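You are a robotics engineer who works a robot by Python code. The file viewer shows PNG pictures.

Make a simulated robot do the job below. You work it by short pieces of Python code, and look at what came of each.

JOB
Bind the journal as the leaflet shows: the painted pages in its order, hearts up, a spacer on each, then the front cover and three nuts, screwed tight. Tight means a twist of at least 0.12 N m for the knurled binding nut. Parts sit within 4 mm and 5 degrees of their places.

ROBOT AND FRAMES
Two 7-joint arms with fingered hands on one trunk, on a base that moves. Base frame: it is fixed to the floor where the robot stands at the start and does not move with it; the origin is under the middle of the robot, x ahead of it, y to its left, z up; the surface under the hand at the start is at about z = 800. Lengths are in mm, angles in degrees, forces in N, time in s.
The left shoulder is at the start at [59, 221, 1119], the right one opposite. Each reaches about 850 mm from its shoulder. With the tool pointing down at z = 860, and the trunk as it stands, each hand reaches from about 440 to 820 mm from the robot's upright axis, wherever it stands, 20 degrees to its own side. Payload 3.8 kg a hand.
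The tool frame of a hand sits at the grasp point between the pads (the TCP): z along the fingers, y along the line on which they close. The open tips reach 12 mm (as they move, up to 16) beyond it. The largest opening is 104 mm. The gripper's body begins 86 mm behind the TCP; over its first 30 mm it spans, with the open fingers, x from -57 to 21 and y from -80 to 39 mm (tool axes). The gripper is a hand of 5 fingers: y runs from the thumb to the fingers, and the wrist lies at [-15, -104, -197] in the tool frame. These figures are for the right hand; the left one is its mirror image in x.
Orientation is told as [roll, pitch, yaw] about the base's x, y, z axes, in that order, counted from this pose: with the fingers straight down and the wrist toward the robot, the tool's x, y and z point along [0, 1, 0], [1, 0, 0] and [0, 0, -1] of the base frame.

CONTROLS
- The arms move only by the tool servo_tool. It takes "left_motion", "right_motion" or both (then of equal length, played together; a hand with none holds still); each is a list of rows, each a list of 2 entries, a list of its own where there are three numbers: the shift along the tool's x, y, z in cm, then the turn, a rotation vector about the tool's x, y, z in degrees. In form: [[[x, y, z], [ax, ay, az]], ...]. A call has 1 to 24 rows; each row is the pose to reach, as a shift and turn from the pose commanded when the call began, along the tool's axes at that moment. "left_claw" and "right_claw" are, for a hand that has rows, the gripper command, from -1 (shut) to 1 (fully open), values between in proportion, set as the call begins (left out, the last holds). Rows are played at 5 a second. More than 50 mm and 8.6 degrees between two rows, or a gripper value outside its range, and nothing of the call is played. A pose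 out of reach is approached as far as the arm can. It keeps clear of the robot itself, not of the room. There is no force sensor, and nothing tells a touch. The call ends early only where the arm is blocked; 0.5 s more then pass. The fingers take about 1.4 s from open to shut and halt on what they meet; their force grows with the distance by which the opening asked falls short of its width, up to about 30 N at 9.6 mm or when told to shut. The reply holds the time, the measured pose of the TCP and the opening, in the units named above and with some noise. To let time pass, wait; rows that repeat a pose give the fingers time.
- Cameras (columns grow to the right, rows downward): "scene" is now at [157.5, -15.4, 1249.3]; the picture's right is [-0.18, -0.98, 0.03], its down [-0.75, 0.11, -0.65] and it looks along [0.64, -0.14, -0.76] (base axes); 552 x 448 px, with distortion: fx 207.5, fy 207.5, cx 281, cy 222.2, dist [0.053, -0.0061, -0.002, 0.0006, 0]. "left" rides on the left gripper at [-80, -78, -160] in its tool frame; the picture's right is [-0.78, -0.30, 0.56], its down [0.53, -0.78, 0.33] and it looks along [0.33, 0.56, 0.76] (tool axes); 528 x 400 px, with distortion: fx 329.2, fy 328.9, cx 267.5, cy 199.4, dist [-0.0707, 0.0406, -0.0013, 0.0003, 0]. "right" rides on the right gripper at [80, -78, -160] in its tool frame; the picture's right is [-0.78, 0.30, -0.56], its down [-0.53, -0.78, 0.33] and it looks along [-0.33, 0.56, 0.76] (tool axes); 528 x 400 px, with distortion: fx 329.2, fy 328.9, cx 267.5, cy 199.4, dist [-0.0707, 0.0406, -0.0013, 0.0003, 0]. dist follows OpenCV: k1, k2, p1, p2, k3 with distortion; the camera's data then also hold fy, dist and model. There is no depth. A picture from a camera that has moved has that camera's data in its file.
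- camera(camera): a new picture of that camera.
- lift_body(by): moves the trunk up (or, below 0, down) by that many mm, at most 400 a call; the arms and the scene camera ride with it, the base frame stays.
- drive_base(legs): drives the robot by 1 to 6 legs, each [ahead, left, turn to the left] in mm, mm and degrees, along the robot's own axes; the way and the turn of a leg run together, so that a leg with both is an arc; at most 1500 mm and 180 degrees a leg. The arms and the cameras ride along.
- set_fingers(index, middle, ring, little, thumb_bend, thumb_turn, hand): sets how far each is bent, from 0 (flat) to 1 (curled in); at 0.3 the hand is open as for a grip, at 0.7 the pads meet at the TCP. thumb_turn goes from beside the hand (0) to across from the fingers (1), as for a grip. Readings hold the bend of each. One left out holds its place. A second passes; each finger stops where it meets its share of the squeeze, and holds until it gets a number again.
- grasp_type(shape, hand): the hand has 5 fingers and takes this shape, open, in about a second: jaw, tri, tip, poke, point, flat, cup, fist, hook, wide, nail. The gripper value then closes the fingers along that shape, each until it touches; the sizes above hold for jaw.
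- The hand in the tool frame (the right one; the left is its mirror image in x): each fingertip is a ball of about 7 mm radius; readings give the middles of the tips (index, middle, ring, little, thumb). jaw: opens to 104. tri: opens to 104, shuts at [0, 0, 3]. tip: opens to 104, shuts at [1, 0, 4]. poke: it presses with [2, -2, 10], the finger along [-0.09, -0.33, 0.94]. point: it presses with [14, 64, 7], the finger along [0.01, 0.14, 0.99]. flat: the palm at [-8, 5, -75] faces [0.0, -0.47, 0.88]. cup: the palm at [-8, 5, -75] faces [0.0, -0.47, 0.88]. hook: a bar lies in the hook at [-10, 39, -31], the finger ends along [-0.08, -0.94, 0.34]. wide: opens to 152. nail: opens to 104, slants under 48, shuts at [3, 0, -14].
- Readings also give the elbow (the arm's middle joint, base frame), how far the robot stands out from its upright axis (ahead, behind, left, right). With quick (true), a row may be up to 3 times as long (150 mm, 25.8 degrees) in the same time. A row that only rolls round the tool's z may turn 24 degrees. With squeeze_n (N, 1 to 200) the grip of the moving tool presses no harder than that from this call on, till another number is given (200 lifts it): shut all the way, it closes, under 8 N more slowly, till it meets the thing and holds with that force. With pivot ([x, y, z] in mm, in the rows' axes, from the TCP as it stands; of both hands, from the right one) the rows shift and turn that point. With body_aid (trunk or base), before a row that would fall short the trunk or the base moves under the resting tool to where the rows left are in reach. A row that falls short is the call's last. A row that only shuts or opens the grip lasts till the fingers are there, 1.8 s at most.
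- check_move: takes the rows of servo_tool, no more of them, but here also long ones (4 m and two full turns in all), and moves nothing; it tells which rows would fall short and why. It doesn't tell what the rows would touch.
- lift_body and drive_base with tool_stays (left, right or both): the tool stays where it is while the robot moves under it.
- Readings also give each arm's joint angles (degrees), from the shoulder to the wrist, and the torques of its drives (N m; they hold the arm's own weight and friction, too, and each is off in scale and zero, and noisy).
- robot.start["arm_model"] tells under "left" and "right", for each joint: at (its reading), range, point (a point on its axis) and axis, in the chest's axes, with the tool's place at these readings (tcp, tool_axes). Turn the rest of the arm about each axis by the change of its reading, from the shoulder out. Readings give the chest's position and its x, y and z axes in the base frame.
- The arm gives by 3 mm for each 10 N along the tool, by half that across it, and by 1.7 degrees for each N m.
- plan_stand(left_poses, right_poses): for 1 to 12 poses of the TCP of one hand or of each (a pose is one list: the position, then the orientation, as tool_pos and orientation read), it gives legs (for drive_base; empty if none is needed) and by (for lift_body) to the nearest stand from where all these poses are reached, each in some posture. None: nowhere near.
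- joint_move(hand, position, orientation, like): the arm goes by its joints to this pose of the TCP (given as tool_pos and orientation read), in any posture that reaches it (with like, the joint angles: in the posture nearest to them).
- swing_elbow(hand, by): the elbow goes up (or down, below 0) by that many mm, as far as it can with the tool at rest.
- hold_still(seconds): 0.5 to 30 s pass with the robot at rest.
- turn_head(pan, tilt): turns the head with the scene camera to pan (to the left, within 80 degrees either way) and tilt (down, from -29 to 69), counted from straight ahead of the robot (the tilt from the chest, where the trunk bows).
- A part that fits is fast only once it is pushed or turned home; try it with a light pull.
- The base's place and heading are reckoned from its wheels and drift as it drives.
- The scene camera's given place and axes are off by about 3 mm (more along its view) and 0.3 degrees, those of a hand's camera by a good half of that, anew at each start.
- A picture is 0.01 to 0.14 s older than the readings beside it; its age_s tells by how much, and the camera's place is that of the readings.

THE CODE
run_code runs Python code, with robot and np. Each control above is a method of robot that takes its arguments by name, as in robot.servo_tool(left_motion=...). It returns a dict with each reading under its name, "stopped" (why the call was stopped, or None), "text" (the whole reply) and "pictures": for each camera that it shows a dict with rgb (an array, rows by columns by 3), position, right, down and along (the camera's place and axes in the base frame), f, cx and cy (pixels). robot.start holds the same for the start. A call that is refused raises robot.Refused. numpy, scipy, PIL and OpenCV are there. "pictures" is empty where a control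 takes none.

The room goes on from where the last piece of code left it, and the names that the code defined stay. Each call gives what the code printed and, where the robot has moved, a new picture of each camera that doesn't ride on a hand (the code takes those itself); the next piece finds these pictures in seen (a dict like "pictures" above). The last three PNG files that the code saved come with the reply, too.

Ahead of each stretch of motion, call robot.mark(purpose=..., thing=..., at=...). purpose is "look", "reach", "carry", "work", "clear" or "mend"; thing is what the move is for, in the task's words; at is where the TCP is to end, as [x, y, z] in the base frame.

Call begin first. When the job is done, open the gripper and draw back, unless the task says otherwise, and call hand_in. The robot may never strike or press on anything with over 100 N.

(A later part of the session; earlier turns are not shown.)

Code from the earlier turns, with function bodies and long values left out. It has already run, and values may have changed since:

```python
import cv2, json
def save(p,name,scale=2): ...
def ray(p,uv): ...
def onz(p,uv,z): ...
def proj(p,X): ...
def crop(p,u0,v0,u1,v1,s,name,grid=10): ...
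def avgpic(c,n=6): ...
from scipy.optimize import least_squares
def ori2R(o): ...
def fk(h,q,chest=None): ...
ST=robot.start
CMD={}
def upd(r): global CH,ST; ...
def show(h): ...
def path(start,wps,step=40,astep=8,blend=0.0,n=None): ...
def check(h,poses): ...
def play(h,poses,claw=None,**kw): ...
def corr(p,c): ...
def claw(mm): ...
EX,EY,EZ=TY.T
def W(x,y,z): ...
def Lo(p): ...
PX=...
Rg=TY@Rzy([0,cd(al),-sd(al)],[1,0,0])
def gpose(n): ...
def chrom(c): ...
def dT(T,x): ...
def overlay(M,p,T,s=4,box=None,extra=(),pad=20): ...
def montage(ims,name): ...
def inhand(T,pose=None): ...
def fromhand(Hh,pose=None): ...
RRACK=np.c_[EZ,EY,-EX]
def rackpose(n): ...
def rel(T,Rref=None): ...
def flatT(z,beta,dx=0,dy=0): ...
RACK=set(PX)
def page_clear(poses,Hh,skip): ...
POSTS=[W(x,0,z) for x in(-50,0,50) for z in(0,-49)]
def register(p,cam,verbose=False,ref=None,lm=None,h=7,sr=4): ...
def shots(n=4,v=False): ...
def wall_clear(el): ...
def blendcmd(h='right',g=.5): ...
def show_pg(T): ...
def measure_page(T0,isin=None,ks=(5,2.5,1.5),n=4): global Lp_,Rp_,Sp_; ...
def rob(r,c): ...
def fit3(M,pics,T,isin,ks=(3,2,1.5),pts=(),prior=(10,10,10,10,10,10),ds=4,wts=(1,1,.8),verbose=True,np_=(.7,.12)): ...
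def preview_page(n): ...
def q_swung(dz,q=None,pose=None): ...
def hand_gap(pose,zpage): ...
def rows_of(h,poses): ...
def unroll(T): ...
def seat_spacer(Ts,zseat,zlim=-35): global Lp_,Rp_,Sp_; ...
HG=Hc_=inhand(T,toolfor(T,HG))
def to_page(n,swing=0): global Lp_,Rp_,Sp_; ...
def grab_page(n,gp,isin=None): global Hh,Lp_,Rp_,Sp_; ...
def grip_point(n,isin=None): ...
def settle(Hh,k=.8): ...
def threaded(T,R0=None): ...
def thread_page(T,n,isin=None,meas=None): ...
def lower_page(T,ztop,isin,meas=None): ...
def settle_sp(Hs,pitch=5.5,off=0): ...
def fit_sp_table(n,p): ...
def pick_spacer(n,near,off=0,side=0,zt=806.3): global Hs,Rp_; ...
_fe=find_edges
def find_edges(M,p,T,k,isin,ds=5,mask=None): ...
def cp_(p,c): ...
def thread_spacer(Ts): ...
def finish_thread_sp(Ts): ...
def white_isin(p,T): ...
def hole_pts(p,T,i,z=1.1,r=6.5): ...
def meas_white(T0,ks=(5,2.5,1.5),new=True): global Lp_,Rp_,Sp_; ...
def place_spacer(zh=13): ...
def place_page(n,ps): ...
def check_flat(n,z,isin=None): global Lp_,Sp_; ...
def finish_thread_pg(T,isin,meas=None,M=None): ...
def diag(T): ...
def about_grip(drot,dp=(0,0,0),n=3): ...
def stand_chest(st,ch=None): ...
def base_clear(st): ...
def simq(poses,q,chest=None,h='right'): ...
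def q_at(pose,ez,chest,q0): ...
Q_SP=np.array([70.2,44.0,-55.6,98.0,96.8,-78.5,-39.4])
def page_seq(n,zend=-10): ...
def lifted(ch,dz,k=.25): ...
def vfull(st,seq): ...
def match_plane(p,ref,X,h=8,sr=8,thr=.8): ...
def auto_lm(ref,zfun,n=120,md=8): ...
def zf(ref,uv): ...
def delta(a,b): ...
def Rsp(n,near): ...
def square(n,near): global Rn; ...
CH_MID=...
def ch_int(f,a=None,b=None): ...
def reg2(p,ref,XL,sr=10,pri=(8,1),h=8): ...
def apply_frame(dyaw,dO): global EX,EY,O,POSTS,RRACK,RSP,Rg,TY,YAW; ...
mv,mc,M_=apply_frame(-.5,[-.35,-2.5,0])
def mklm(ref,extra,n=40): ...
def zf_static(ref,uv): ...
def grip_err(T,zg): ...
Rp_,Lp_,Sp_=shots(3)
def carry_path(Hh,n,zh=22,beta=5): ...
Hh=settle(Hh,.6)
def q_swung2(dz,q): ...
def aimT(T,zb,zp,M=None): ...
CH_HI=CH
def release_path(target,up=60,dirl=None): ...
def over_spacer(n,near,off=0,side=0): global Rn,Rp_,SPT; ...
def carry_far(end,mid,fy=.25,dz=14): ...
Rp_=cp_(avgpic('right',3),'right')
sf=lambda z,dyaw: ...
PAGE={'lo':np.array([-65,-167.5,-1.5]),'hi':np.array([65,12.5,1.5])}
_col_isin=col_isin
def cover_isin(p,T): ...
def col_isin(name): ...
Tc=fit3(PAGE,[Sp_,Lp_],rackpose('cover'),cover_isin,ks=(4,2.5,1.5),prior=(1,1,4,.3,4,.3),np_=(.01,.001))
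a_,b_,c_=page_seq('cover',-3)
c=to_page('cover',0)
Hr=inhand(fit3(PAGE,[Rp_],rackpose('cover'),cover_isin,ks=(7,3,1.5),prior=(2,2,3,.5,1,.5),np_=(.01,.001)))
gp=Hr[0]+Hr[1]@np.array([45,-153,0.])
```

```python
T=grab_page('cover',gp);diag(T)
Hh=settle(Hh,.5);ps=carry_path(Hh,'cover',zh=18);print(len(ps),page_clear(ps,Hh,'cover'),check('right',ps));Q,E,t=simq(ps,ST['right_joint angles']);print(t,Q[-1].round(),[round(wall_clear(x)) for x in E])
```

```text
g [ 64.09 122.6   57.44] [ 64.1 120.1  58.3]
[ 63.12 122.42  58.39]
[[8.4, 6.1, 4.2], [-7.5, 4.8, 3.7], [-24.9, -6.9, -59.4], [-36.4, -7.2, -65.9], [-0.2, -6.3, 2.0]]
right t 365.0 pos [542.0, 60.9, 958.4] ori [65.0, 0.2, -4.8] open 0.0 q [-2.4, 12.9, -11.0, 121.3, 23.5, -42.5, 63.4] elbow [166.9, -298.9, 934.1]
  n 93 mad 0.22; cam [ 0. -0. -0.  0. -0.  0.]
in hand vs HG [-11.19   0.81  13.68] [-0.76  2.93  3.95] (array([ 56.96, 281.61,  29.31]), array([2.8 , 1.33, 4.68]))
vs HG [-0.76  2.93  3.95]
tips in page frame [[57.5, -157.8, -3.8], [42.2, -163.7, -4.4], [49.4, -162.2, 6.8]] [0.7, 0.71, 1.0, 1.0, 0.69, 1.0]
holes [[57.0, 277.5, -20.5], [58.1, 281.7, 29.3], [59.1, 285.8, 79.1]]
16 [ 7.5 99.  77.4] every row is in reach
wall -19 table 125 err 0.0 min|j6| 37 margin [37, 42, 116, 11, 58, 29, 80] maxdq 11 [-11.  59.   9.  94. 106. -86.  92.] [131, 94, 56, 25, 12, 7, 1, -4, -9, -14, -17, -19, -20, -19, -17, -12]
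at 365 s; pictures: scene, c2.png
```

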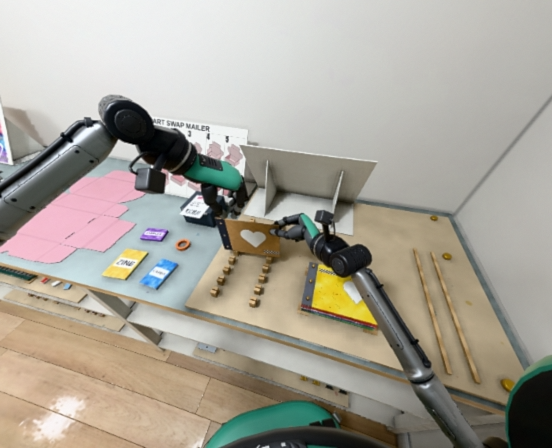

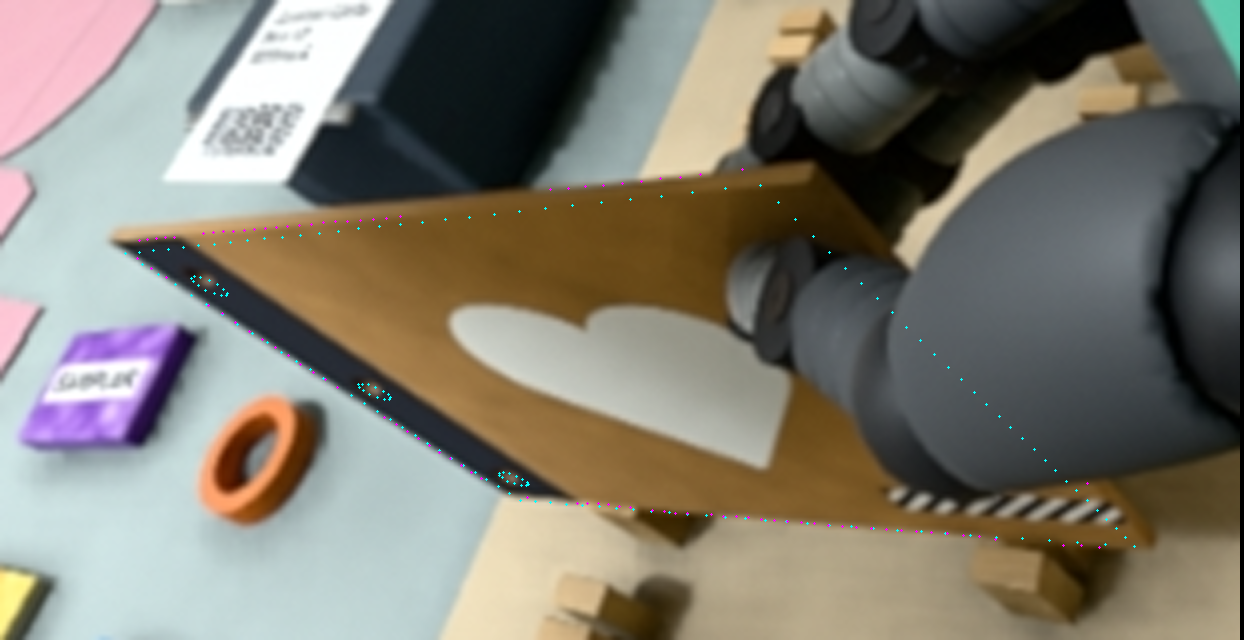

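```python
def cover_isin(p,T):
    def f(pr):
        c=chrom(pr);r,g,b=c.T;br=(r-b>.155)&(g>r*.66)&(g<r*.84)&(b>.06);nv=(b>r*1.12)&(pr.sum(1)<200);return br|nv
    return f
pts=[(0,(65,12.5,1.5),np.array([87.75,259.5])),(0,(65,-167.5,1.5),np.array([262.5,244.75])),(0,(-65,-167.5,1.5),np.array([347.5,336])),(0,(-65,12.5,1.5),np.array([184.5,323.3]))]
T=fit3(PAGE,[Rp_],fromhand(HG),cover_isin,ks=(0,),pts=pts,prior=(10,)*6,np_=(.01,.001));diag(T)
T=fit3(PAGE,[Rp_,Lp_,Sp_],T,cover_isin,ks=(3,2,1.5));diag(T)
montage([overlay(PAGE,Rp_,T,3,box=(60,200,370,360)),overlay(PAGE,Lp_,T,3,box=(255,165,375,395))],'c2.png')
Hh=settle(inhand(T),.5);ps=carry_path(Hh,'cover',zh=18);print(len(ps),page_clear(ps,Hh,'cover'),check('right',ps));Q,E,t=simq(ps,ST['right_joint angles']);print(t,Q[-1].round(),[round(wall_clear(x)) for x in E])
for k in (2,3):
    for dz in (-20,-30,-40,-50,-60):
        q1=q_swung(dz,Q[k-1]);print(k,dz,fk('right',q1)[2][3].round(),simq(ps[k:],q1)[2])
```

```text
cam [-0. -0. -0.  0. -0.  0.]
vs HG [-0.17  2.91  1.31]
tips in page frame [[57.1, -149.3, -3.9], [42.1, -155.9, -4.4], [49.3, -153.9, 6.7]] [0.7, 0.71, 1.0, 1.0, 0.69, 1.0]
holes [[55.5, 274.3, -12.9], [56.7, 276.1, 37.1], [57.8, 277.9, 87.0]]
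  n 86 mad 0.11;  n 106 mad 0.19;  n 98 mad 0.29; cam [ 0.6 -0.9 -0.5 -0.1  0.1  0.1]
vs HG [-0.67  2.82  2.1 ]
tips in page frame [[54.5, -146.9, -5.2], [39.4, -153.3, -5.8], [46.6, -151.5, 5.4]] [0.7, 0.71, 1.0, 1.0, 0.69, 1.0]
holes [[55.9, 270.5, -12.1], [57.0, 273.0, 37.8], [58.0, 275.5, 87.7]]
16 [13.1 99.  70.3] every row is in reach
wall -20 table 125 err 0.0 min|j6| 37 margin [37, 42, 116, 11, 58, 30, 81] maxdq 11 [ -8.  60.   5.  94. 106. -85.  91.] [131, 94, 56, 25, 12, 6, 0, -5, -10, -15, -18, -20, -21, -19, -16, -9]
2 -20 [ 133. -320.  937.] wall 32 table 141 err 0.0 min|j6| 50 margin [45, 40, 117, 11, 75, 14, 79] maxdq 10
2 -30 [ 116. -250.  929.] wall 80 table 110 err 0.0 min|j6| 61 margin [53, 24, 114, 11, 86, 4, 80] maxdq 8
2 -40 [ 116. -250.  929.] wall 80 table 110 err 0.0 min|j6| 61 margin [53, 24, 114, 11, 86, 4, 80] maxdq 8
2 -50 [ 116. -250.  929.] wall 80 table 110 err 0.0 min|j6| 61 margin [53, 24, 114, 11, 86, 4, 80] maxdq 8
2 -60 [ 116. -250.  929.] wall 80 table 110 err 0.0 min|j6| 61 margin [53, 24, 114, 11, 86, 4, 80] maxdq 8
3 -20 [ 129. -377.  959.] wall 9 table 160 err 0.0 min|j6| 45 margin [42, 49, 117, 11, 69, 20, 79] maxdq 6
3 -30 [ 123. -353.  949.] wall 30 table 142 err 0.0 min|j6| 49 margin [45, 44, 117, 11, 74, 14, 79] maxdq 7
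3 -40 [ 116. -322.  939.] wall 60 table 125 err 0.0 min|j6| 55 margin [48, 37, 116, 11, 81, 8, 79] maxdq 7
3 -50 [ 110. -245.  930.] wall 86 table 103 err 0.0 min|j6| 68 margin [56, 21, 113, 11, 87, 3, 80] maxdq 7
3 -60 [ 110. -244.  930.] wall 86 table 102 err 0.0 min|j6| 68 margin [56, 21, 113, 11, 87, 3, 80] maxdq 7
at 365 s; pictures: scene, c2.png
```

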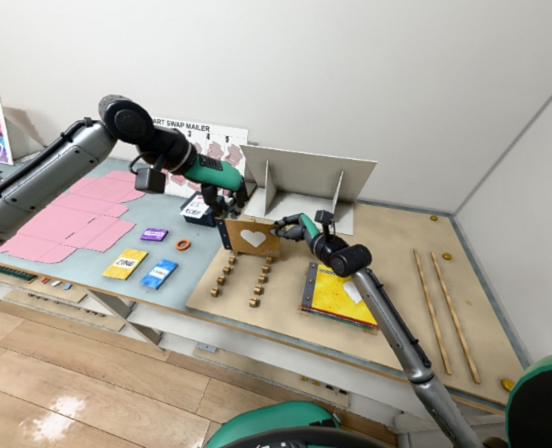

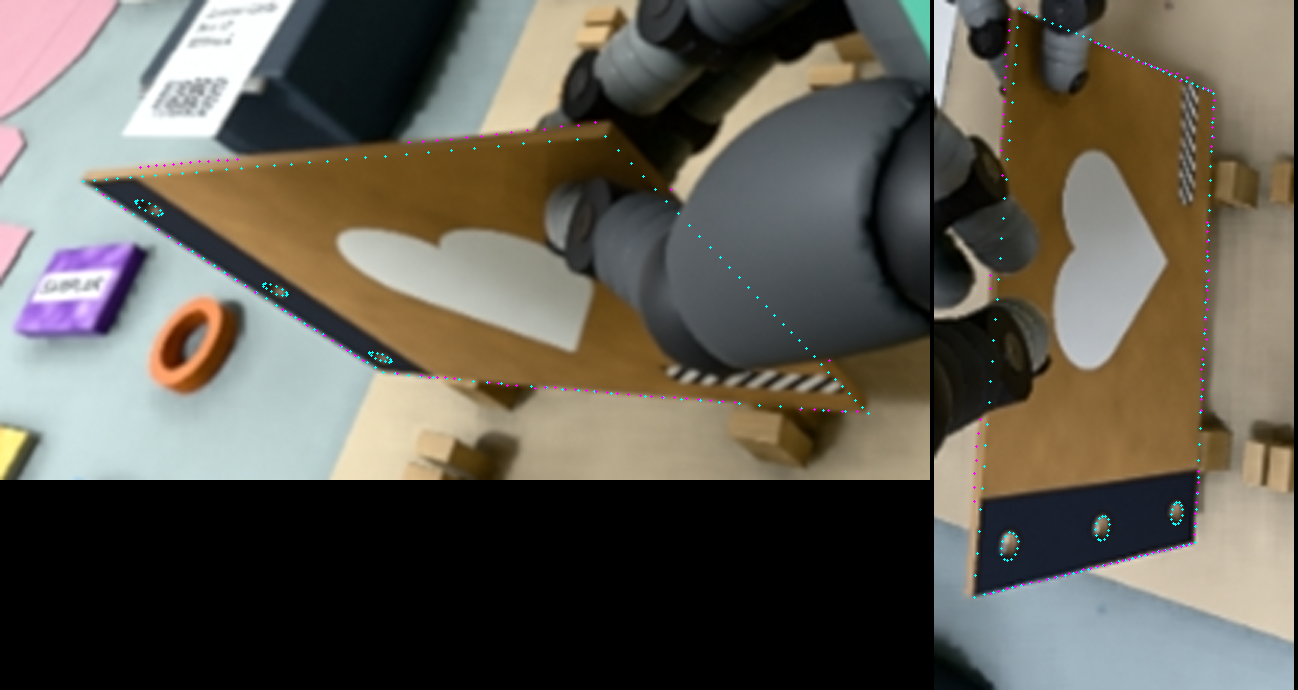

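```python
play('right',ps[:3]);show('right');q=np.array(ST['right_joint angles'])
for dz in range(-30,-70,-2):
    Q,E,t=simq(ps[3:],q_swung(dz,q));wc=min(wall_clear(x) for x in E)
    if wc>72: break
print(dz,t);upd(robot.swing_elbow(hand='right',by=dz));show('right')
Q,E,t=simq(ps[3:],ST['right_joint angles']);wc=min(wall_clear(x) for x in E);print(t)
if wc>=58:
    play('right',ps[3:]);done=True
else:
    play('right',ps[3:7]);show('right');Q,E,t=simq(ps[7:],ST['right_joint angles']);wc=min(wall_clear(x) for x in E);print(t);done=wc>38
    if done: play('right',ps[7:])
if done:
    show('right');blendcmd();print(wall_clear(np.array(ST['right_elbow'])))
    T=measure_page(fromhand(Hh),cover_isin,ks=(12,6,3,2,1.5));diag(T)
```

```text
right t 366.2 pos [527.5, -64.5, 995.4] ori [64.9, 0.2, -4.7] open 0.0 q [-17.7, 29.8, 9.8, 133.6, 49.0, -41.6, 59.1] elbow [138.9, -408.0, 974.5]
-42 wall 72 table 118 err 0.0 min|j6| 59 margin [50, 32, 115, 11, 83, 6, 79] maxdq 7
right t 367.2 pos [527.2, -64.7, 995.3] ori [65.1, 0.2, -4.8] open 0.0 q [-13.4, 10.0, 14.5, 133.5, 49.4, -55.4, 42.9] elbow [116.8, -317.7, 939.8]
wall 63 table 124 err 0.0 min|j6| 56 margin [48, 36, 116, 11, 81, 8, 79] maxdq 7
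right t 370.3 pos [500.9, -212.3, 896.4] ori [-24.6, 81.5, -97.3] open 0.0 q [-4.5, 45.3, 14.5, 94.9, 91.7, -98.7, 93.7] elbow [221.4, -445.1, 1017.2]
28.004999999999995
  n 88 mad 0.77;  n 86 mad 0.21;  n 114 mad 0.57; cam [-2.3  0.7 -1.1 -0.2 -0.4  0.1]
page (array([ 6.44, -2.74, 13.25]), array([-7.52, -0.56, -1.99]))
vs HG [-2.64  0.93  0.22]
tips in page frame [[52.7, -143.2, -7.0], [36.1, -151.6, -7.6], [45.3, -148.4, 3.7]] [0.7, 0.71, 1.0, 1.0, 0.7, 1.0]
holes [[-43.5, -1.2, 11.6], [6.4, -2.9, 12.2], [56.4, -4.6, 12.8]]
at 370 s; pictures: scene, c1.png
```

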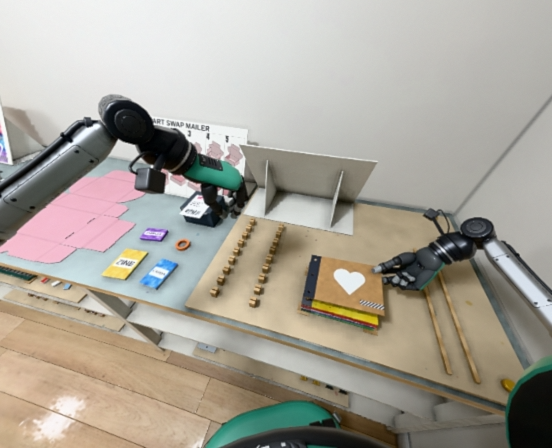

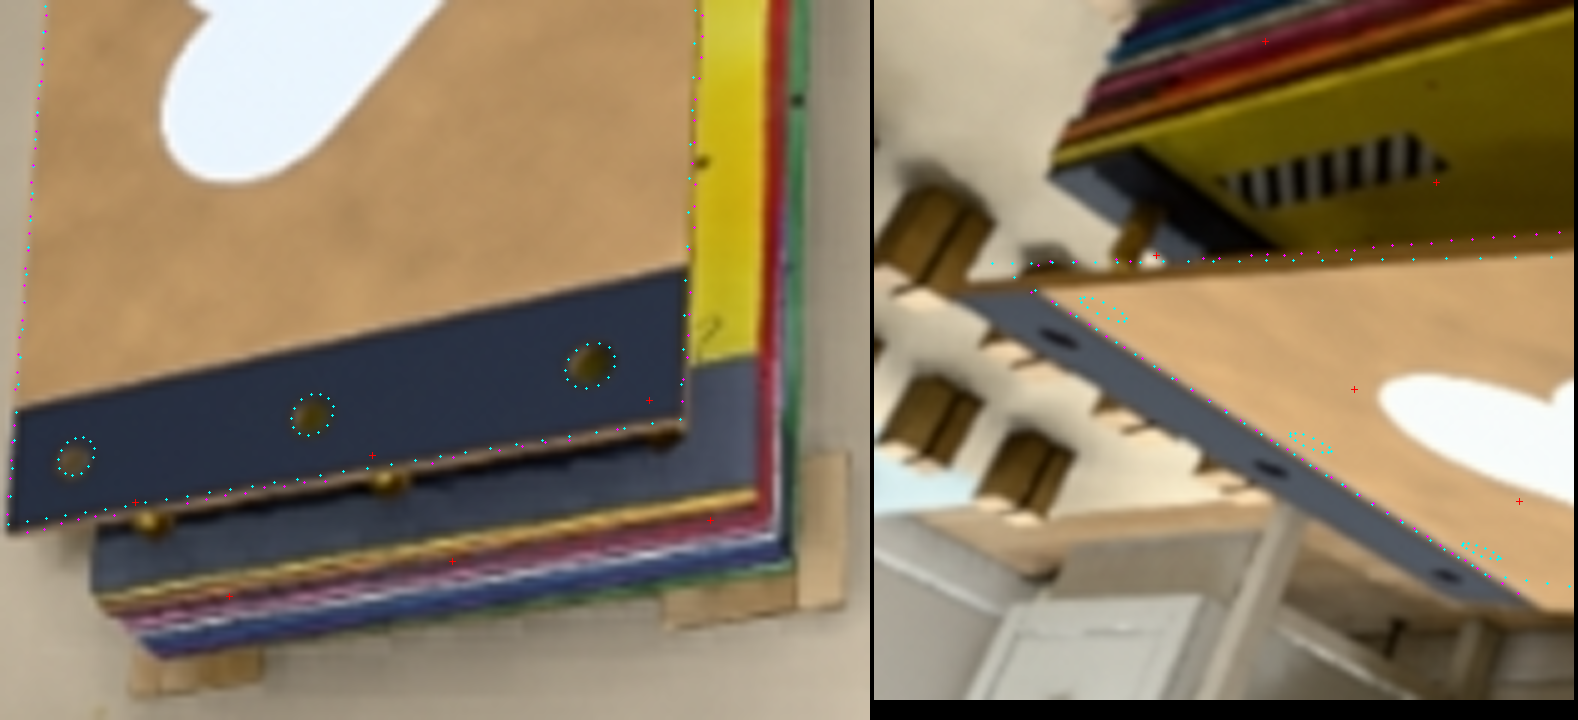

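```python
def fitm(models,pics,T,ks=(3,2,1.5),pts=(),prior=(10,)*6,ds=4,wts=(1,1,.8),np_=(.7,.12),verbose=True):
    T0=T;x0=np.zeros(12);base=pics[0]
    if '_raw' not in base: base['_raw']={k_:base[k_] for k_ in('position','right','down','along')}
    base.update(base['_raw'])
    for k in ks:
        pp=[corr(base,x0[6:])]+list(pics[1:]);E=[]
        for p in pp:
            es=[]
            for M,isin,sel in models:
                e=_fe(M,p,T,k,isin,ds) if k else None
                if e is not None:
                    m=sel(e[0],p);es.append([a[m] for a in e])
            E.append([np.concatenate(a) for a in zip(*es)] if es else None)
        def f(x,full=False):
            t,R=dT(T0,x[:6]);r=[];pp=[corr(base,x[6:])]+list(pics[1:])
            for i,(p,e) in enumerate(zip(pp,E)):
                if e is None or len(e[0])==0: continue
                rr=((proj(p,t+e[0]@R.T).reshape(-1,2)-e[1])*e[2]).sum(1);r.append(rob(rr,max(.45,k*.3))/.6*wts[i])
                if full: print('  n',len(rr),'mad',np.median(np.abs(rr)).round(2),end=';')
            for i,P_,uv in pts: r.append((proj(pp[i],t+R@np.array(P_,float))-uv)/(.3 if k else .5))
            r.append(x[:6]/np.array(prior));r.append(x[6:]/np.repeat(np_,3));return np.concatenate(r)
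        s=least_squares(f,x0);x0=s.x;T=dT(T0,x0[:6])
    if verbose: f(x0,True);print(' cam',x0[6:].round(1))
    q=corr(base,x0[6:]);base.update({k_:q[k_] for k_ in('position','right','down','along')})
    for p,e in zip(pics,E): p['_e']=e
    return T
c6=lambda x,y:np.array([335+x/6-.5,30+y/6-.5]);c5=lambda x,y:np.array([70+(x-874)/5-.5,200+y/5-.5])
pts=[(1,(50,0,1.5),c6(75,458)),(1,(0,0,1.5),c6(311,415)),(1,(-50,0,1.5),c6(590,364)),(0,(50,0,1.5),c5(1058,339)),(0,(0,0,1.5),c5(1270,469)),(0,(-50,0,1.5),c5(1447,577))]
T=fitm([],[Rp_,Lp_,Sp_],fromhand(Hh),ks=(0,),pts=pts,prior=(10,10,10,3,3,3));print(rel(T))
def on_face(p,uv,T,z=1.5):
    d=ray(p,uv)[0]@T[1];o=(np.array(p['position'])-T[0])@T[1];return o+d*(z-o[2])/d[2]
print([on_face(Lp_,c6(*u),T).round(1) for u in [(15,410),(686,266),(9,523),(681,419)]],on_face(Rp_,c5(1030,288),T).round(1))
def navy(pr): r,g,b=(pr+4).T;return (b>r*1.1)&(pr.sum(1)<330)
def tanc(pr):
    c=chrom(pr);r,g,b=c.T;return (r-b>.135)&(g>r*.66)&(g<r*.87)&(b>.06)
SPINE={'lo':np.array([-65,-12.5,1.5]),'hi':np.array([65,12.5,1.5])}
CM=[(SPINE,navy,lambda P_,p:np.ones(len(P_),bool)),(PAGE,tanc,lambda P_,p:P_[:,1]<-18)]
T=fitm(CM,[Rp_,Lp_,Sp_],T);diag(T);print(rel(T))
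montage([overlay(PAGE,Lp_,T,5,box=(325,10,480,150),extra=POSTS),overlay(PAGE,Rp_,T,4,box=(70,200,280,350),extra=POSTS)],'c1.png')
montage([overlay(PAGE,Sp_,T,10,box=(295,245,400,325),extra=POSTS)],'c2.png')
```

```text
cam [ 0.2 -0.   0.1 -0.   0.  -0. ]
(array([ 5.51, -0.94, 15.8 ]), array([-5.21, -0.7 , -1.57]))
[array([ 64.7, -13.5,   1.5]), array([-64.6, -14.8,   1.5]), array([63.7, 11.9,  1.5]), array([-64.8,  13. ,   1.5])] [ 65.4 -14.    1.5]
  n 122 mad 0.18;  n 117 mad 0.17;  n 138 mad 0.38; cam [-0.2  0.3 -0.6 -0.2  0.   0. ]
vs HG [-0.34  1.06  1.07]
tips in page frame [[52.1, -144.7, -5.2], [35.4, -152.9, -5.5], [44.6, -149.4, 5.7]] [0.7, 0.71, 1.0, 1.0, 0.7, 1.0]
holes [[-45.1, -0.9, 15.7], [4.9, -1.9, 16.1], [54.9, -2.8, 16.5]]
(array([ 4.86, -1.76, 17.21]), array([-5.23, -0.44, -1.12]))
at 370 s; pictures: c1.png, c2.png
```

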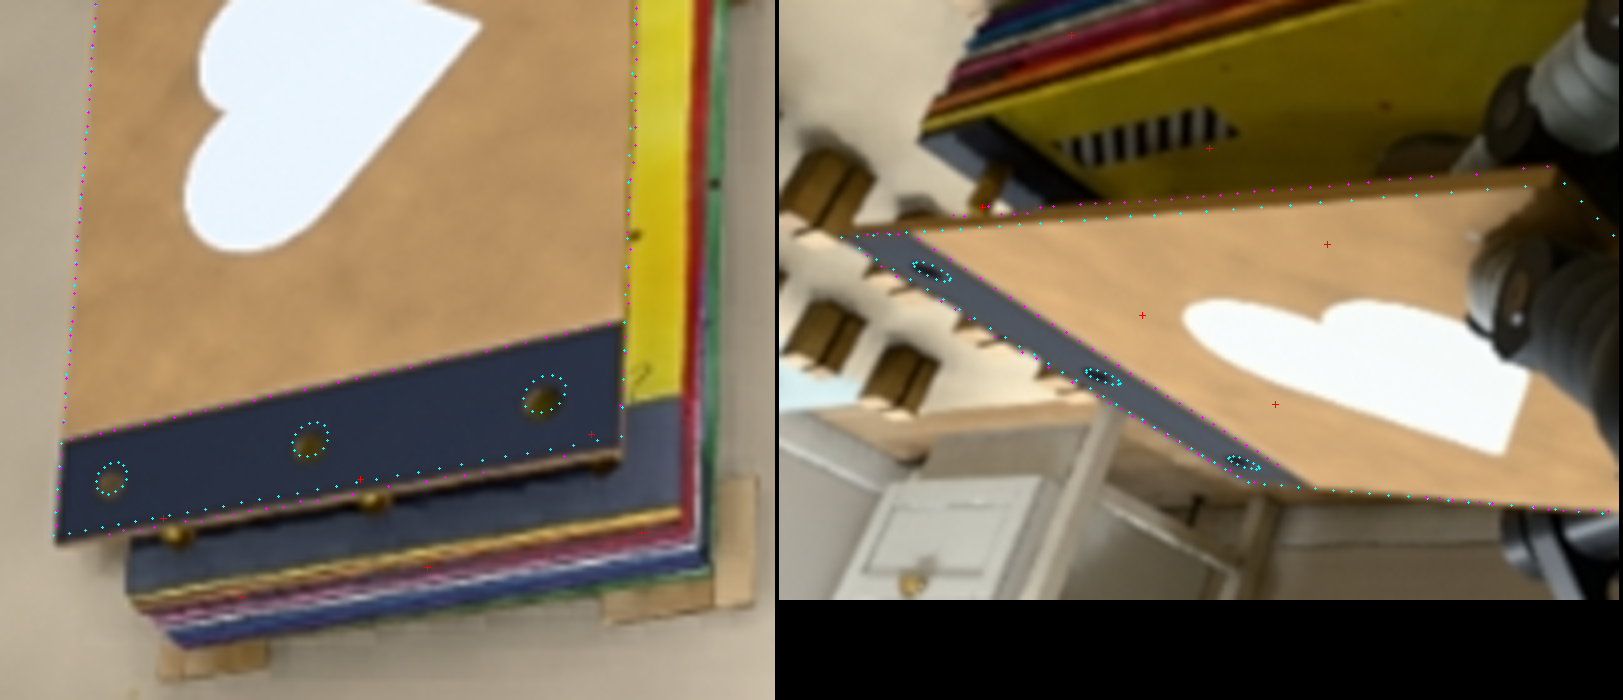

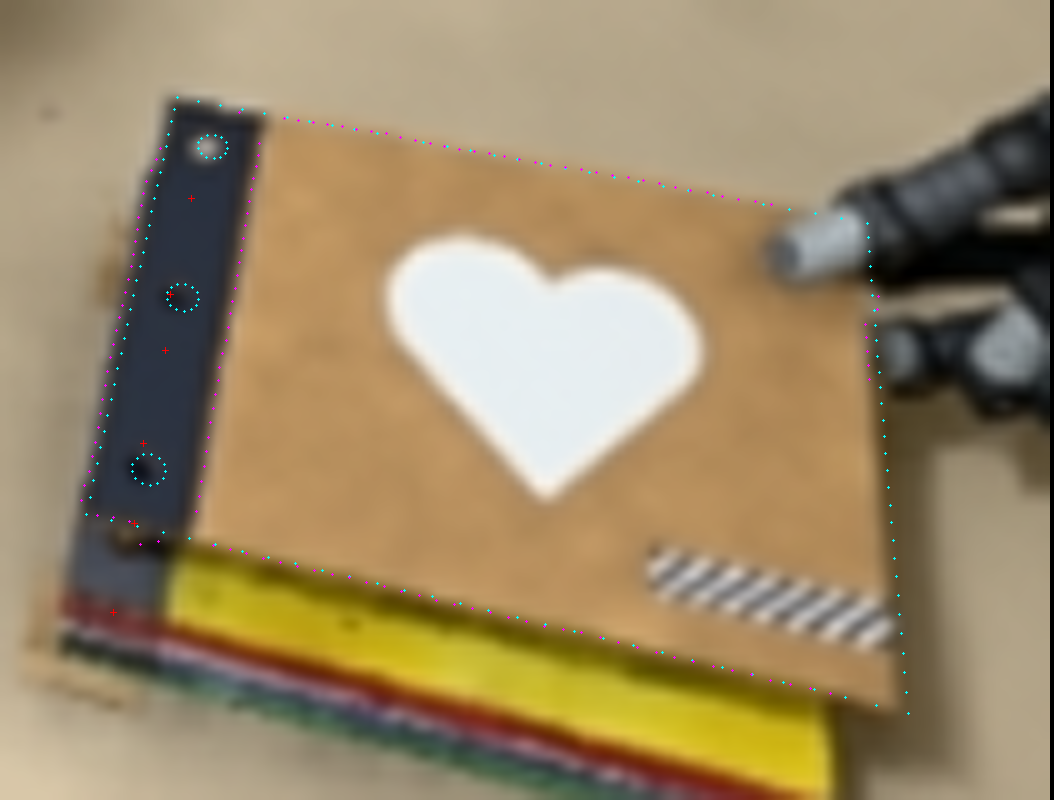

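```python
SPINE['lo'][1]=-14.4;SPINE['hi'][1]=12.7
def meas_cov(T0,ks=(7,4,2,1.5),new=True):
    global Rp_,Lp_,Sp_
    if new: Rp_,Lp_,Sp_=shots(4)
    T=fitm(CM,[Rp_,Lp_,Sp_],T0,ks=ks);print('cover',rel(T));diag(T);show_pg(T);return T
T=meas_cov(T,(3,2,1.5),False)
T=meas_cov(aimT(T,((12,6),(8,6.8),(5.5,7.3)),-12))
```

```text
n 117 mad 0.1;  n 126 mad 0.21;  n 137 mad 0.15; cam [-0.   0.2 -0.5 -0.1  0.   0.1]
cover (array([ 4.97,  0.01, 16.61]), array([-5.36, -0.51, -1.08]))
vs HG [-0.47  0.99  1.1 ]
tips in page frame [[52.0, -146.5, -5.2], [35.2, -154.7, -5.5], [44.5, -151.3, 5.7]] [0.7, 0.71, 1.0, 1.0, 0.7, 1.0]
holes [[-45.0, 0.8, 15.0], [5.0, -0.1, 15.5], [55.0, -1.0, 16.0]]
wall 30 table 149 err 0.0 min|j6| 99 margin [63, 69, 134, 50, 73, 16, 78] maxdq 0 gap 11.0
  n 132 mad 0.09;  n 126 mad 0.21;  n 139 mad 0.12; cam [ 0.5  0.4  0.2 -0.1  0.1  0. ]
cover (array([0.67, 0.48, 6.65]), array([-7.06,  0.35, -0.07]))
vs HG [-0.41  1.23  0.94]
tips in page frame [[52.5, -146.6, -4.7], [35.7, -154.9, -5.1], [45.0, -151.4, 6.1]] [0.7, 0.71, 1.0, 1.0, 0.7, 1.0]
holes [[-49.3, 0.4, 5.9], [0.7, 0.3, 5.6], [50.7, 0.3, 5.3]]
at 371 s; pictures: scene, c1.png
```

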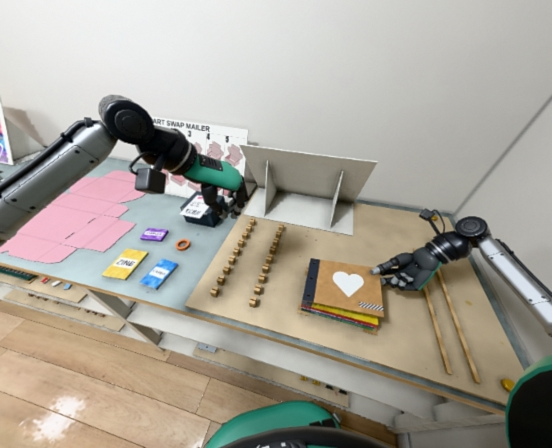

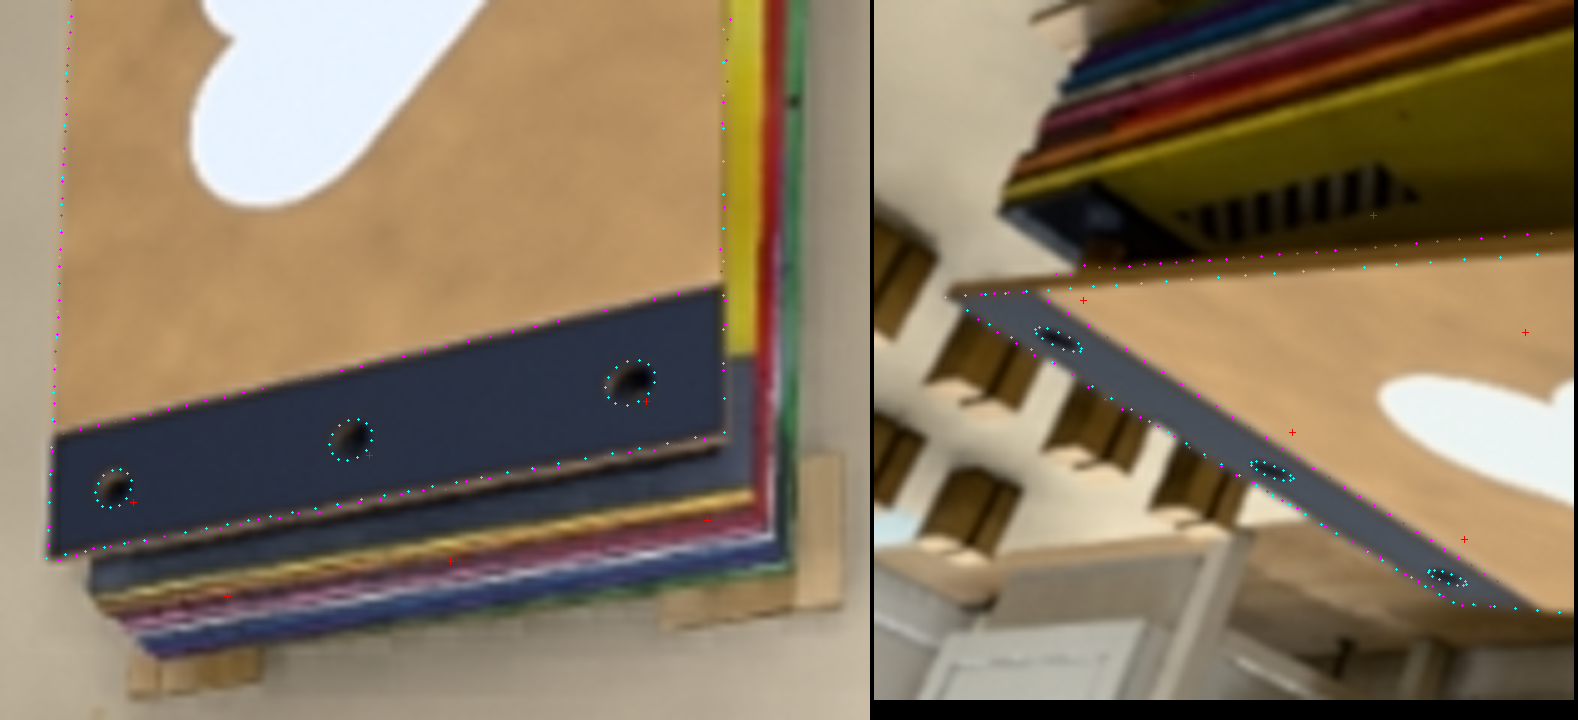

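```python
T=meas_cov(aimT(T,((4,7.8),(1,8.7),(-3,10),(-6.5,11)),-12));print(threaded(T));show('right')
```

```text
wall 27 table 150 err 0.0 min|j6| 98 margin [63, 69, 135, 48, 74, 16, 75] maxdq 1 gap 10.9
  n 106 mad 0.07;  n 128 mad 0.15;  n 123 mad 0.14; cam [ 0.2 -0.2  0.1 -0.1  0.   0.1]
cover (array([ 1.19, -0.08, -5.79]), array([-10.36,  -0.44,  -0.28]))
vs HG [0.12 1.07 0.67]
tips in page frame [[50.8, -144.8, -5.1], [34.1, -153.1, -5.3], [43.4, -149.5, 5.8]] [0.7, 0.71, 1.0, 1.0, 0.7, 1.0]
holes [[-48.8, -0.1, -7.3], [1.2, -0.3, -6.9], [51.2, -0.5, -6.5]]
True
right t 372.4 pos [498.5, -208.0, 887.0] ori [-24.4, 75.9, -95.9] open 0.0 q [-2.9, 47.1, 11.1, 96.1, 88.3, -98.9, 96.8] elbow [230.2, -444.3, 1025.2]
at 372 s; pictures: scene, c1.png
```

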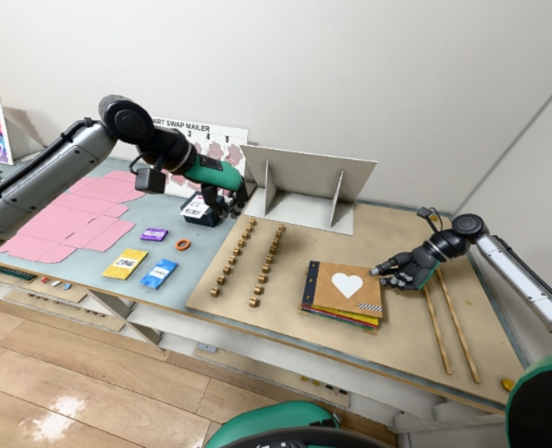

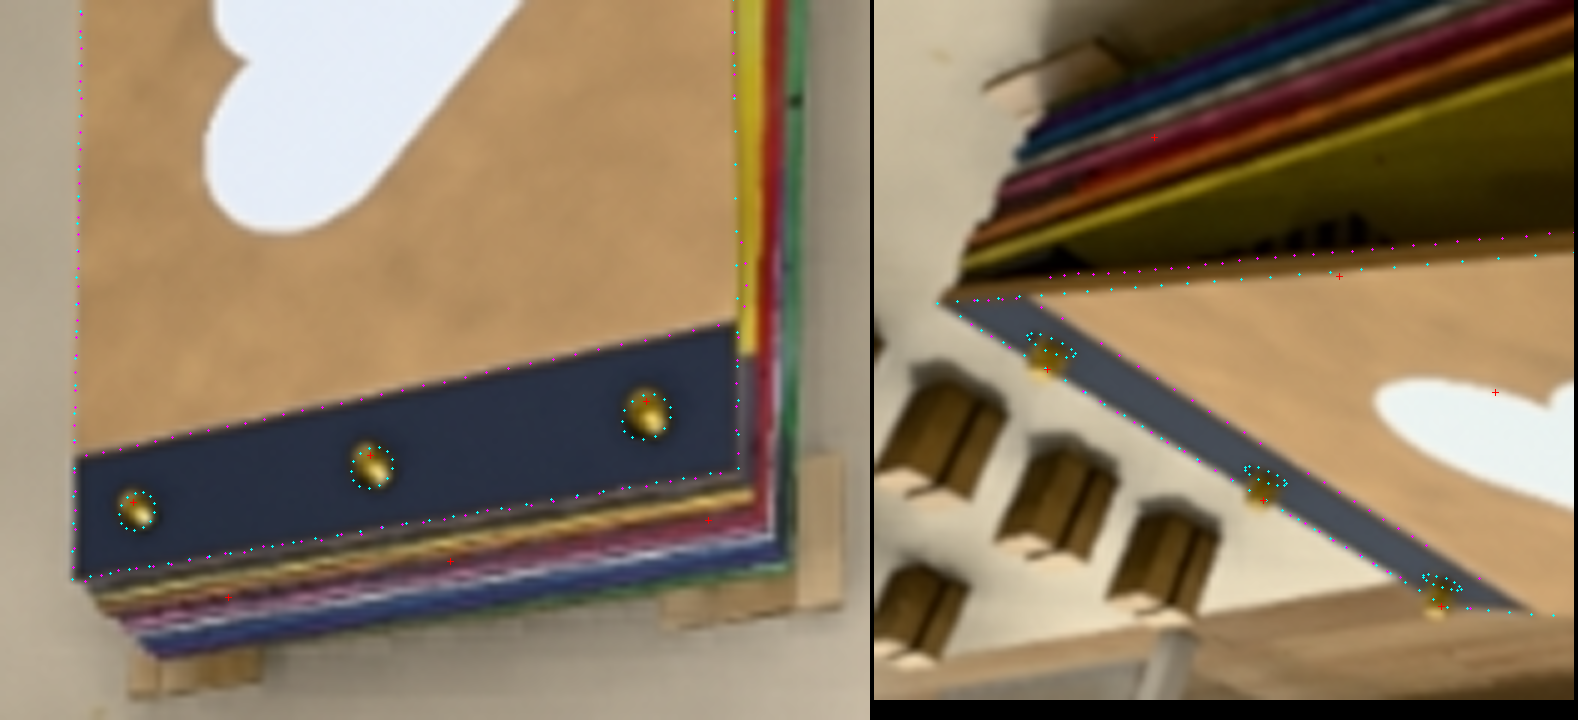

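```python
def yawseq(p,y0,y1,st=8): return [(np.array(p,float),ori2R([0,0,y])) for y in np.linspace(y0,y1,int(np.ceil(abs(y1-y0)/st))+1)]
CH_P=stand_chest((-21,54,-1),CH_MID)
for nm,ch in (('hi',CH_HI),('mid',CH_MID),('P',CH_P)):
    print(nm,fk('right',Q_SP,ch)[2][1].round())
    for px in (-50,50):
        for ez in (960,1000,1050):
            q0,e=q_at((W(px,0,-8),ori2R([0,0,85])),ez,ch,Q_SP)
            Qa,Ea,ta=simq(yawseq(W(px,0,-8),85,175),q0,ch);Qb,Eb,tb=simq(yawseq(W(px,0,-8),85,-125),q0,ch)
            Q=np.r_[Qa[::-1],Qb];E=np.r_[Ea[::-1],Eb];ys=np.r_[np.linspace(175,85,len(Qa)),np.linspace(85,-125,len(Qb))]
            idx=range(0,len(Q),4)
            print('  ',px,ez,'wall',[round(wall_clear(E[i])) for i in idx],'j4',[round(Q[i,3]) for i in idx],'j6',[round(Q[i,5]) for i in idx],'j7',Q[0,6].round(),Q[-1,6].round(),'j5',Q[:,4].min().round(),Q[:,4].max().round())
print([round(ys[i]) for i in idx])
```

```text
hi [ 151. -244. 1222.]
   -50 960 wall [160, 139, 111, 100, 110, 154, 218, 280, 320, 342, 351] j4 [98, 106, 116, 127, 134, 138, 135, 126, 115, 107, 103] j6 [-112, -105, -92, -82, -78, -79, -83, -94, -111, -115, -115] j7 -103.0 124.0 j5 -67.0 82.0
   -50 1000 wall [156, 118, 78, 55, 58, 100, 165, 237, 317, 342, 351] j4 [98, 106, 116, 127, 134, 138, 135, 126, 115, 107, 103] j6 [-110, -98, -82, -71, -70, -78, -91, -104, -112, -115, -115] j7 -103.0 124.0 j5 -67.0 85.0
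   -50 1050 wall [150, 104, 58, 28, 25, 60, 124, 202, 312, 342, 351] j4 [98, 106, 116, 127, 134, 138, 135, 126, 115, 107, 103] j6 [-106, -91, -73, -59, -60, -77, -96, -112, -114, -115, -115] j7 -103.0 124.0 j5 -67.0 89.0
   50 960 wall [198, 183, 160, 146, 149, 182, 237, 296, 341, 375, 387] j4 [73, 82, 95, 108, 116, 123, 122, 114, 101, 89, 79] j6 [-113, -109, -98, -87, -81, -80, -85, -95, -109, -115, -115] j7 -118.0 124.0 j5 -65.0 83.0
   50 1000 wall [196, 164, 123, 93, 86, 114, 170, 235, 322, 375, 387] j4 [73, 82, 95, 108, 116, 123, 122, 114, 101, 89, 79] j6 [-112, -103, -88, -74, -70, -76, -90, -104, -113, -115, -115] j7 -118.0 124.0 j5 -65.0 85.0
   50 1050 wall [192, 148, 100, 61, 48, 67, 120, 188, 312, 375, 387] j4 [73, 82, 95, 108, 116, 123, 122, 114, 101, 89, 79] j6 [-110, -97, -79, -62, -58, -70, -91, -110, -114, -115, -115] j7 -118.0 124.0 j5 -65.0 90.0
mid [ 178. -233. 1117.]
   -50 960 wall [147, 110, 62, 31, 39, 113, 217, 301, 346, 354, 368] j4 [112, 120, 130, 141, 144, 144, 144, 139, 129, 122, 116] j6 [-112, -101, -84, -73, -78, -102, -115, -115, -115, -115, -115] j7 -88.0 101.0 j5 -92.0 101.0
   -50 1000 wall [145, 101, 51, 17, 23, 99, 217, 301, 346, 354, 368] j4 [112, 120, 130, 141, 144, 144, 144, 139, 129, 122, 116] j6 [-111, -97, -79, -65, -71, -100, -115, -115, -115, -115, -115] j7 -88.0 101.0 j5 -92.0 102.0
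   -50 1050 wall [139, 88, 38, 8, 10, 75, 120, 190, 217, 365, 368] j4 [112, 120, 130, 141, 144, 144, 144, 139, 127, 117, 112] j6 [-107, -90, -70, -56, -62, -96, -115, -115, -115, -66, -68] j7 -89.0 172.0 j5 9.0 164.0
   50 960 wall [167, 142, 97, 60, 47, 68, 125, 143, 194, 244, 310] j4 [90, 97, 109, 121, 130, 137, 136, 127, 115, 100, 90] j6 [-113, -106, -90, -76, -72, -85, -109, -115, -115, -98, -85] j7 -104.0 172.0 j5 11.0 144.0
   50 1000 wall [167, 132, 82, 42, 29, 49, 106, 143, 194, 244, 310] j4 [90, 97, 109, 121, 130, 137, 136, 127, 115, 100, 90] j6 [-113, -102, -84, -67, -63, -80, -106, -115, -115, -98, -85] j7 -104.0 172.0 j5 18.0 144.0
   50 1050 wall [163, 116, 67, 31, 21, 37, 89, 144, 194, 244, 310] j4 [90, 97, 109, 121, 130, 137, 136, 127, 115, 100, 90] j6 [-110, -94, -75, -57, -54, -72, -101, -115, -115, -98, -85] j7 -105.0 172.0 j5 29.0 144.0
P [  34. -170. 1117.]
   -50 960 wall [196, 176, 140, 105, 88, 94, 136, 151, 191, 226, 347] j4 [82, 89, 100, 113, 122, 131, 133, 126, 115, 101, 89] j6 [-113, -109, -95, -80, -73, -79, -100, -115, -115, -115, -82] j7 -116.0 172.0 j5 14.0 143.0
   -50 1000 wall [196, 165, 121, 85, 67, 72, 110, 150, 192, 226, 347] j4 [82, 89, 100, 113, 122, 131, 133, 126, 115, 101, 89] j6 [-113, -105, -88, -71, -64, -72, -95, -114, -115, -115, -82] j7 -116.0 172.0 j5 22.0 143.0
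   -50 1050 wall [193, 152, 107, 71, 56, 59, 93, 146, 192, 226, 347] j4 [82, 89, 100, 113, 122, 131, 133, 126, 115, 101, 89] j6 [-110, -97, -79, -61, -54, -63, -88, -112, -114, -114, -82] j7 -117.0 172.0 j5 34.0 143.0
   50 960 wall [288, 247, 206, 168, 147, 144, 174, 224, 214, 259, 296] j4 [41, 52, 69, 87, 99, 110, 113, 107, 93, 76, 58] j6 [-114, -112, -101, -87, -78, -78, -92, -111, -115, -115, -115] j7 -141.0 172.0 j5 4.0 110.0
   50 1000 wall [288, 241, 186, 139, 115, 108, 135, 185, 214, 259, 297] j4 [41, 52, 69, 87, 99, 110, 113, 107, 93, 76, 58] j6 [-114, -110, -94, -77, -67, -68, -86, -107, -115, -115, -115] j7 -141.0 172.0 j5 22.0 111.0
   50 1050 wall [288, 233, 172, 122, 97, 91, 116, 163, 213, 259, 298] j4 [41, 52, 69, 87, 99, 110, 113, 107, 93, 76, 58] j6 [-114, -105, -86, -67, -55, -57, -77, -100, -114, -114, -113] j7 -141.0 172.0 j5 39.0 112.0
[175, 145, 115, 85, 62, 31, -1, -32, -63, -94, -125]
at 372 s; pictures: none, as the robot has not moved
```

```python
Sp_=register(avgpic('scene',10),'scene')
def blob(p,X,rad=20):
    u=proj(p,X);r=int(np.linalg.norm(proj(p,X+np.array([0,rad,0]))-u))+2;u0,v0=np.round(u).astype(int)
    im=p['rgb'][v0-r:v0+r+1,u0-r:u0+r+1].astype(float);c=chrom(im.reshape(-1,3));w=np.clip((c[:,0]-c[:,2]-.17)/.15,0,1).reshape(im.shape[:2])
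    n_,lab=cv2.connectedComponents((w>.05).astype(np.uint8));w=w*(lab==lab[r,r]);vv,uu=np.mgrid[-r:r+1,-r:r+1]
    return np.array([u0+(w*uu).sum()/w.sum(),v0+(w*vv).sum()/w.sum()]),w.sum()
NUT={}
for k,X in (('n1',(334,-470,816)),('n2',(665,-477,816)),('n3',(856,-501,816))):
    uv,a_=blob(Sp_,np.array(X,float));NUT[k]=onz(Sp_,uv,816);print(k,uv,a_,NUT[k])
crop(Sp_,415,200,540,410,5,'c2.png',grid=20)
for yw in (-10,-30,-45):
    tg=(np.r_[NUT['n2'][:2],870],ori2R([0,0,yw]));p2=release_path(tg,dirl=(.68,-.73))+[(np.r_[NUT['n2'][:2],z],tg[1]) for z in (840,808)]
    for dz in (0,-30):
        Q,E,t=simq(p2,q_swung(dz));print(yw,dz,t,[round(wall_clear(e)) for e in E][::2],Q[-1].round())
```

```text
n1 [506.91 384.13] 121.73841258833431 [ 338.19 -467.75  816.  ]
n2 [440. 266.] 0.001418439716312133 [ 624.95 -447.02  816.  ]
n3 [433.6  217.83] 23.772342862786132 [ 862.6  -505.49  816.  ]
-10 0 wall -28 table 153 err 0.0 min|j6| 48 margin [41, 71, 119, 45, 75, 12, 76] maxdq 6 [27, 28, 21, 9, -1, -11, -21, -26, -29, -18] [-20.  56.  17.  93.  40. -48.  31.]
-10 -30 wall -10 table 128 err 0.0 min|j6| 52 margin [47, 62, 119, 45, 83, 6, 77] maxdq 7 [58, 55, 43, 29, 24, 13, 1, -7, -10, 2] [-16.  48.  21.  93.  37. -53.  23.]
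-30 0 wall -33 table 153 err 0.0 min|j6| 57 margin [42, 71, 127, 42, 75, 12, 76] maxdq 7 [27, 28, 19, 6, -4, -15, -25, -31, -29] [-17.  62.   8.  95.  29. -57.  64.]
-30 -30 wall -15 table 128 err 0.0 min|j6| 61 margin [49, 62, 126, 42, 83, 6, 77] maxdq 6 [58, 55, 42, 26, 20, 8, -4, -13, -11] [-14.  53.  13.  95.  25. -61.  55.]
-45 0 wall -31 table 153 err 0.0 min|j6| 66 margin [49, 71, 136, 43, 75, 12, 76] maxdq 7 [27, 28, 18, 4, -7, -17, -26, -32, -19] [ -9.  66.  -3.  94.  27. -67.  83.]
-45 -30 wall -15 table 128 err 0.0 min|j6| 70 margin [54, 62, 131, 43, 83, 6, 77] maxdq 6 [58, 55, 40, 24, 17, 6, -7, -16, -3] [ -9.  57.   5.  94.  21. -70.  74.]
at 372 s; pictures: c2.png
```

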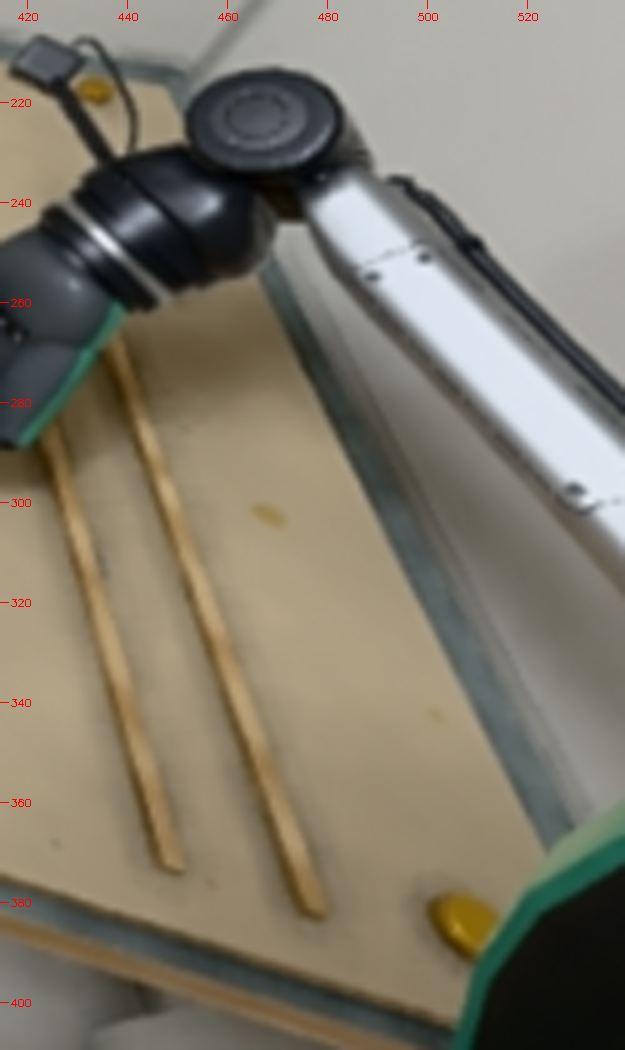

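```python
NUT['n2']=mv(np.array([669.7,-474.4,816]));NUT['n3']=np.array([857,-502,816.]);NUT['n1']=np.array([335,-469,816.]);print(NUT)
tg=(np.array([812,-465,895.]),ori2R([0,0,-25]))
p2=release_path(tg,dirl=(.68,-.73));Q,E,t=simq(p2,ST['right_joint angles']);t2=check('right',p2);print(t,t2,[round(wall_clear(e)) for e in E],Q[-1].round())
q=Q[-1]
for ch in [ch_int(.5,CH_HI,CH_MID),CH_MID,ch_int(.2),ch_int(.4)]:
    Q,E2,t=simq([tg],q,ch);q=Q[-1];print(q.round(),E2[-1].round(),t[:30])
Q,E2,t=simq(path(tg,[(np.array([857,-502,860.]),tg[1]),(np.array([857,-502,805.]),tg[1])],step=15),q,ch);print(t,Q[-1].round(),E2[-1].round())
if 'every' in t2 and min(wall_clear(e) for e in E)>18:
    robot.mark(purpose='clear',thing='the front cover',at=tg[0].tolist())
    p0,R_=CMD['right'];play('right',[(p0+EZ*1,R_),(p0+EZ*2,R_)]+p2,claw=claw(12));show('right');blendcmd();RACK.discard('cover')
    Rp_,Lp_,Sp_=shots(6);T=fitm(CM,[Sp_,Lp_],flatT(-9.3,0),ks=(5,2.5,1.5),np_=(.01,.001));print(rel(T))
    montage([overlay(PAGE,Lp_,T,6,box=(335,10,480,150),extra=POSTS),overlay(PAGE,Sp_,T,8,box=(290,250,395,340))],'c1.png');save(Rp_,'right.png')
```

```text
{'n1': array([ 335., -469.,  816.]), 'n2': array([ 665.66, -478.65,  816.  ]), 'n3': array([ 857., -502.,  816.])}
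wall 27 table 153 err 0.0 min|j6| 54 margin [64, 71, 118, 36, 75, 11, 76] maxdq 9 every row is in reach [27, 27, 28, 28, 29, 34, 41, 48, 55, 61, 66, 72, 77, 83, 89, 99] [ 56.  50. -29.  38.  37. -54.  26.]
[ 55.  57. -26.  51.  40. -63.  29.] [ 383. -411. 1076.] wall 73 table 192 err 0.0 min|
[ 58.  62. -24.  59.  42. -69.  29.] [ 386. -424. 1037.] wall 61 table 154 err 0.0 min|
[ 61.  65. -21.  64.  44. -75.  29.] [ 393. -432. 1007.] wall 53 table 124 err 0.0 min|
[ 66.  68. -19.  67.  45. -80.  28.] [ 402. -436.  978.] wall 51 table 94 err 0.0 min|j
wall 58 table 83 err 0.0 min|j6| 63 margin [88, 80, 123, 38, 121, 36, 146] maxdq 6 [ 75.  57. -23.  40.  39. -64.  16.] [ 439. -392.  966.]
right t 376.6 pos [809.4, -464.6, 895.7] ori [-0.3, 0.0, -25.2] open 11.9 q [55.3, 50.6, -28.9, 39.2, 37.3, -54.6, 26.5] elbow [383.6, -388.5, 1119.7]
  n 137 mad 0.16;  n 145 mad 0.09; cam [-0.  0. -0. -0. -0.  0.]
(array([-0.25,  0.21, -8.6 ]), array([-0.01, -0.8 , -0.38]))
at 377 s; pictures: scene, c1.png, right.png
```

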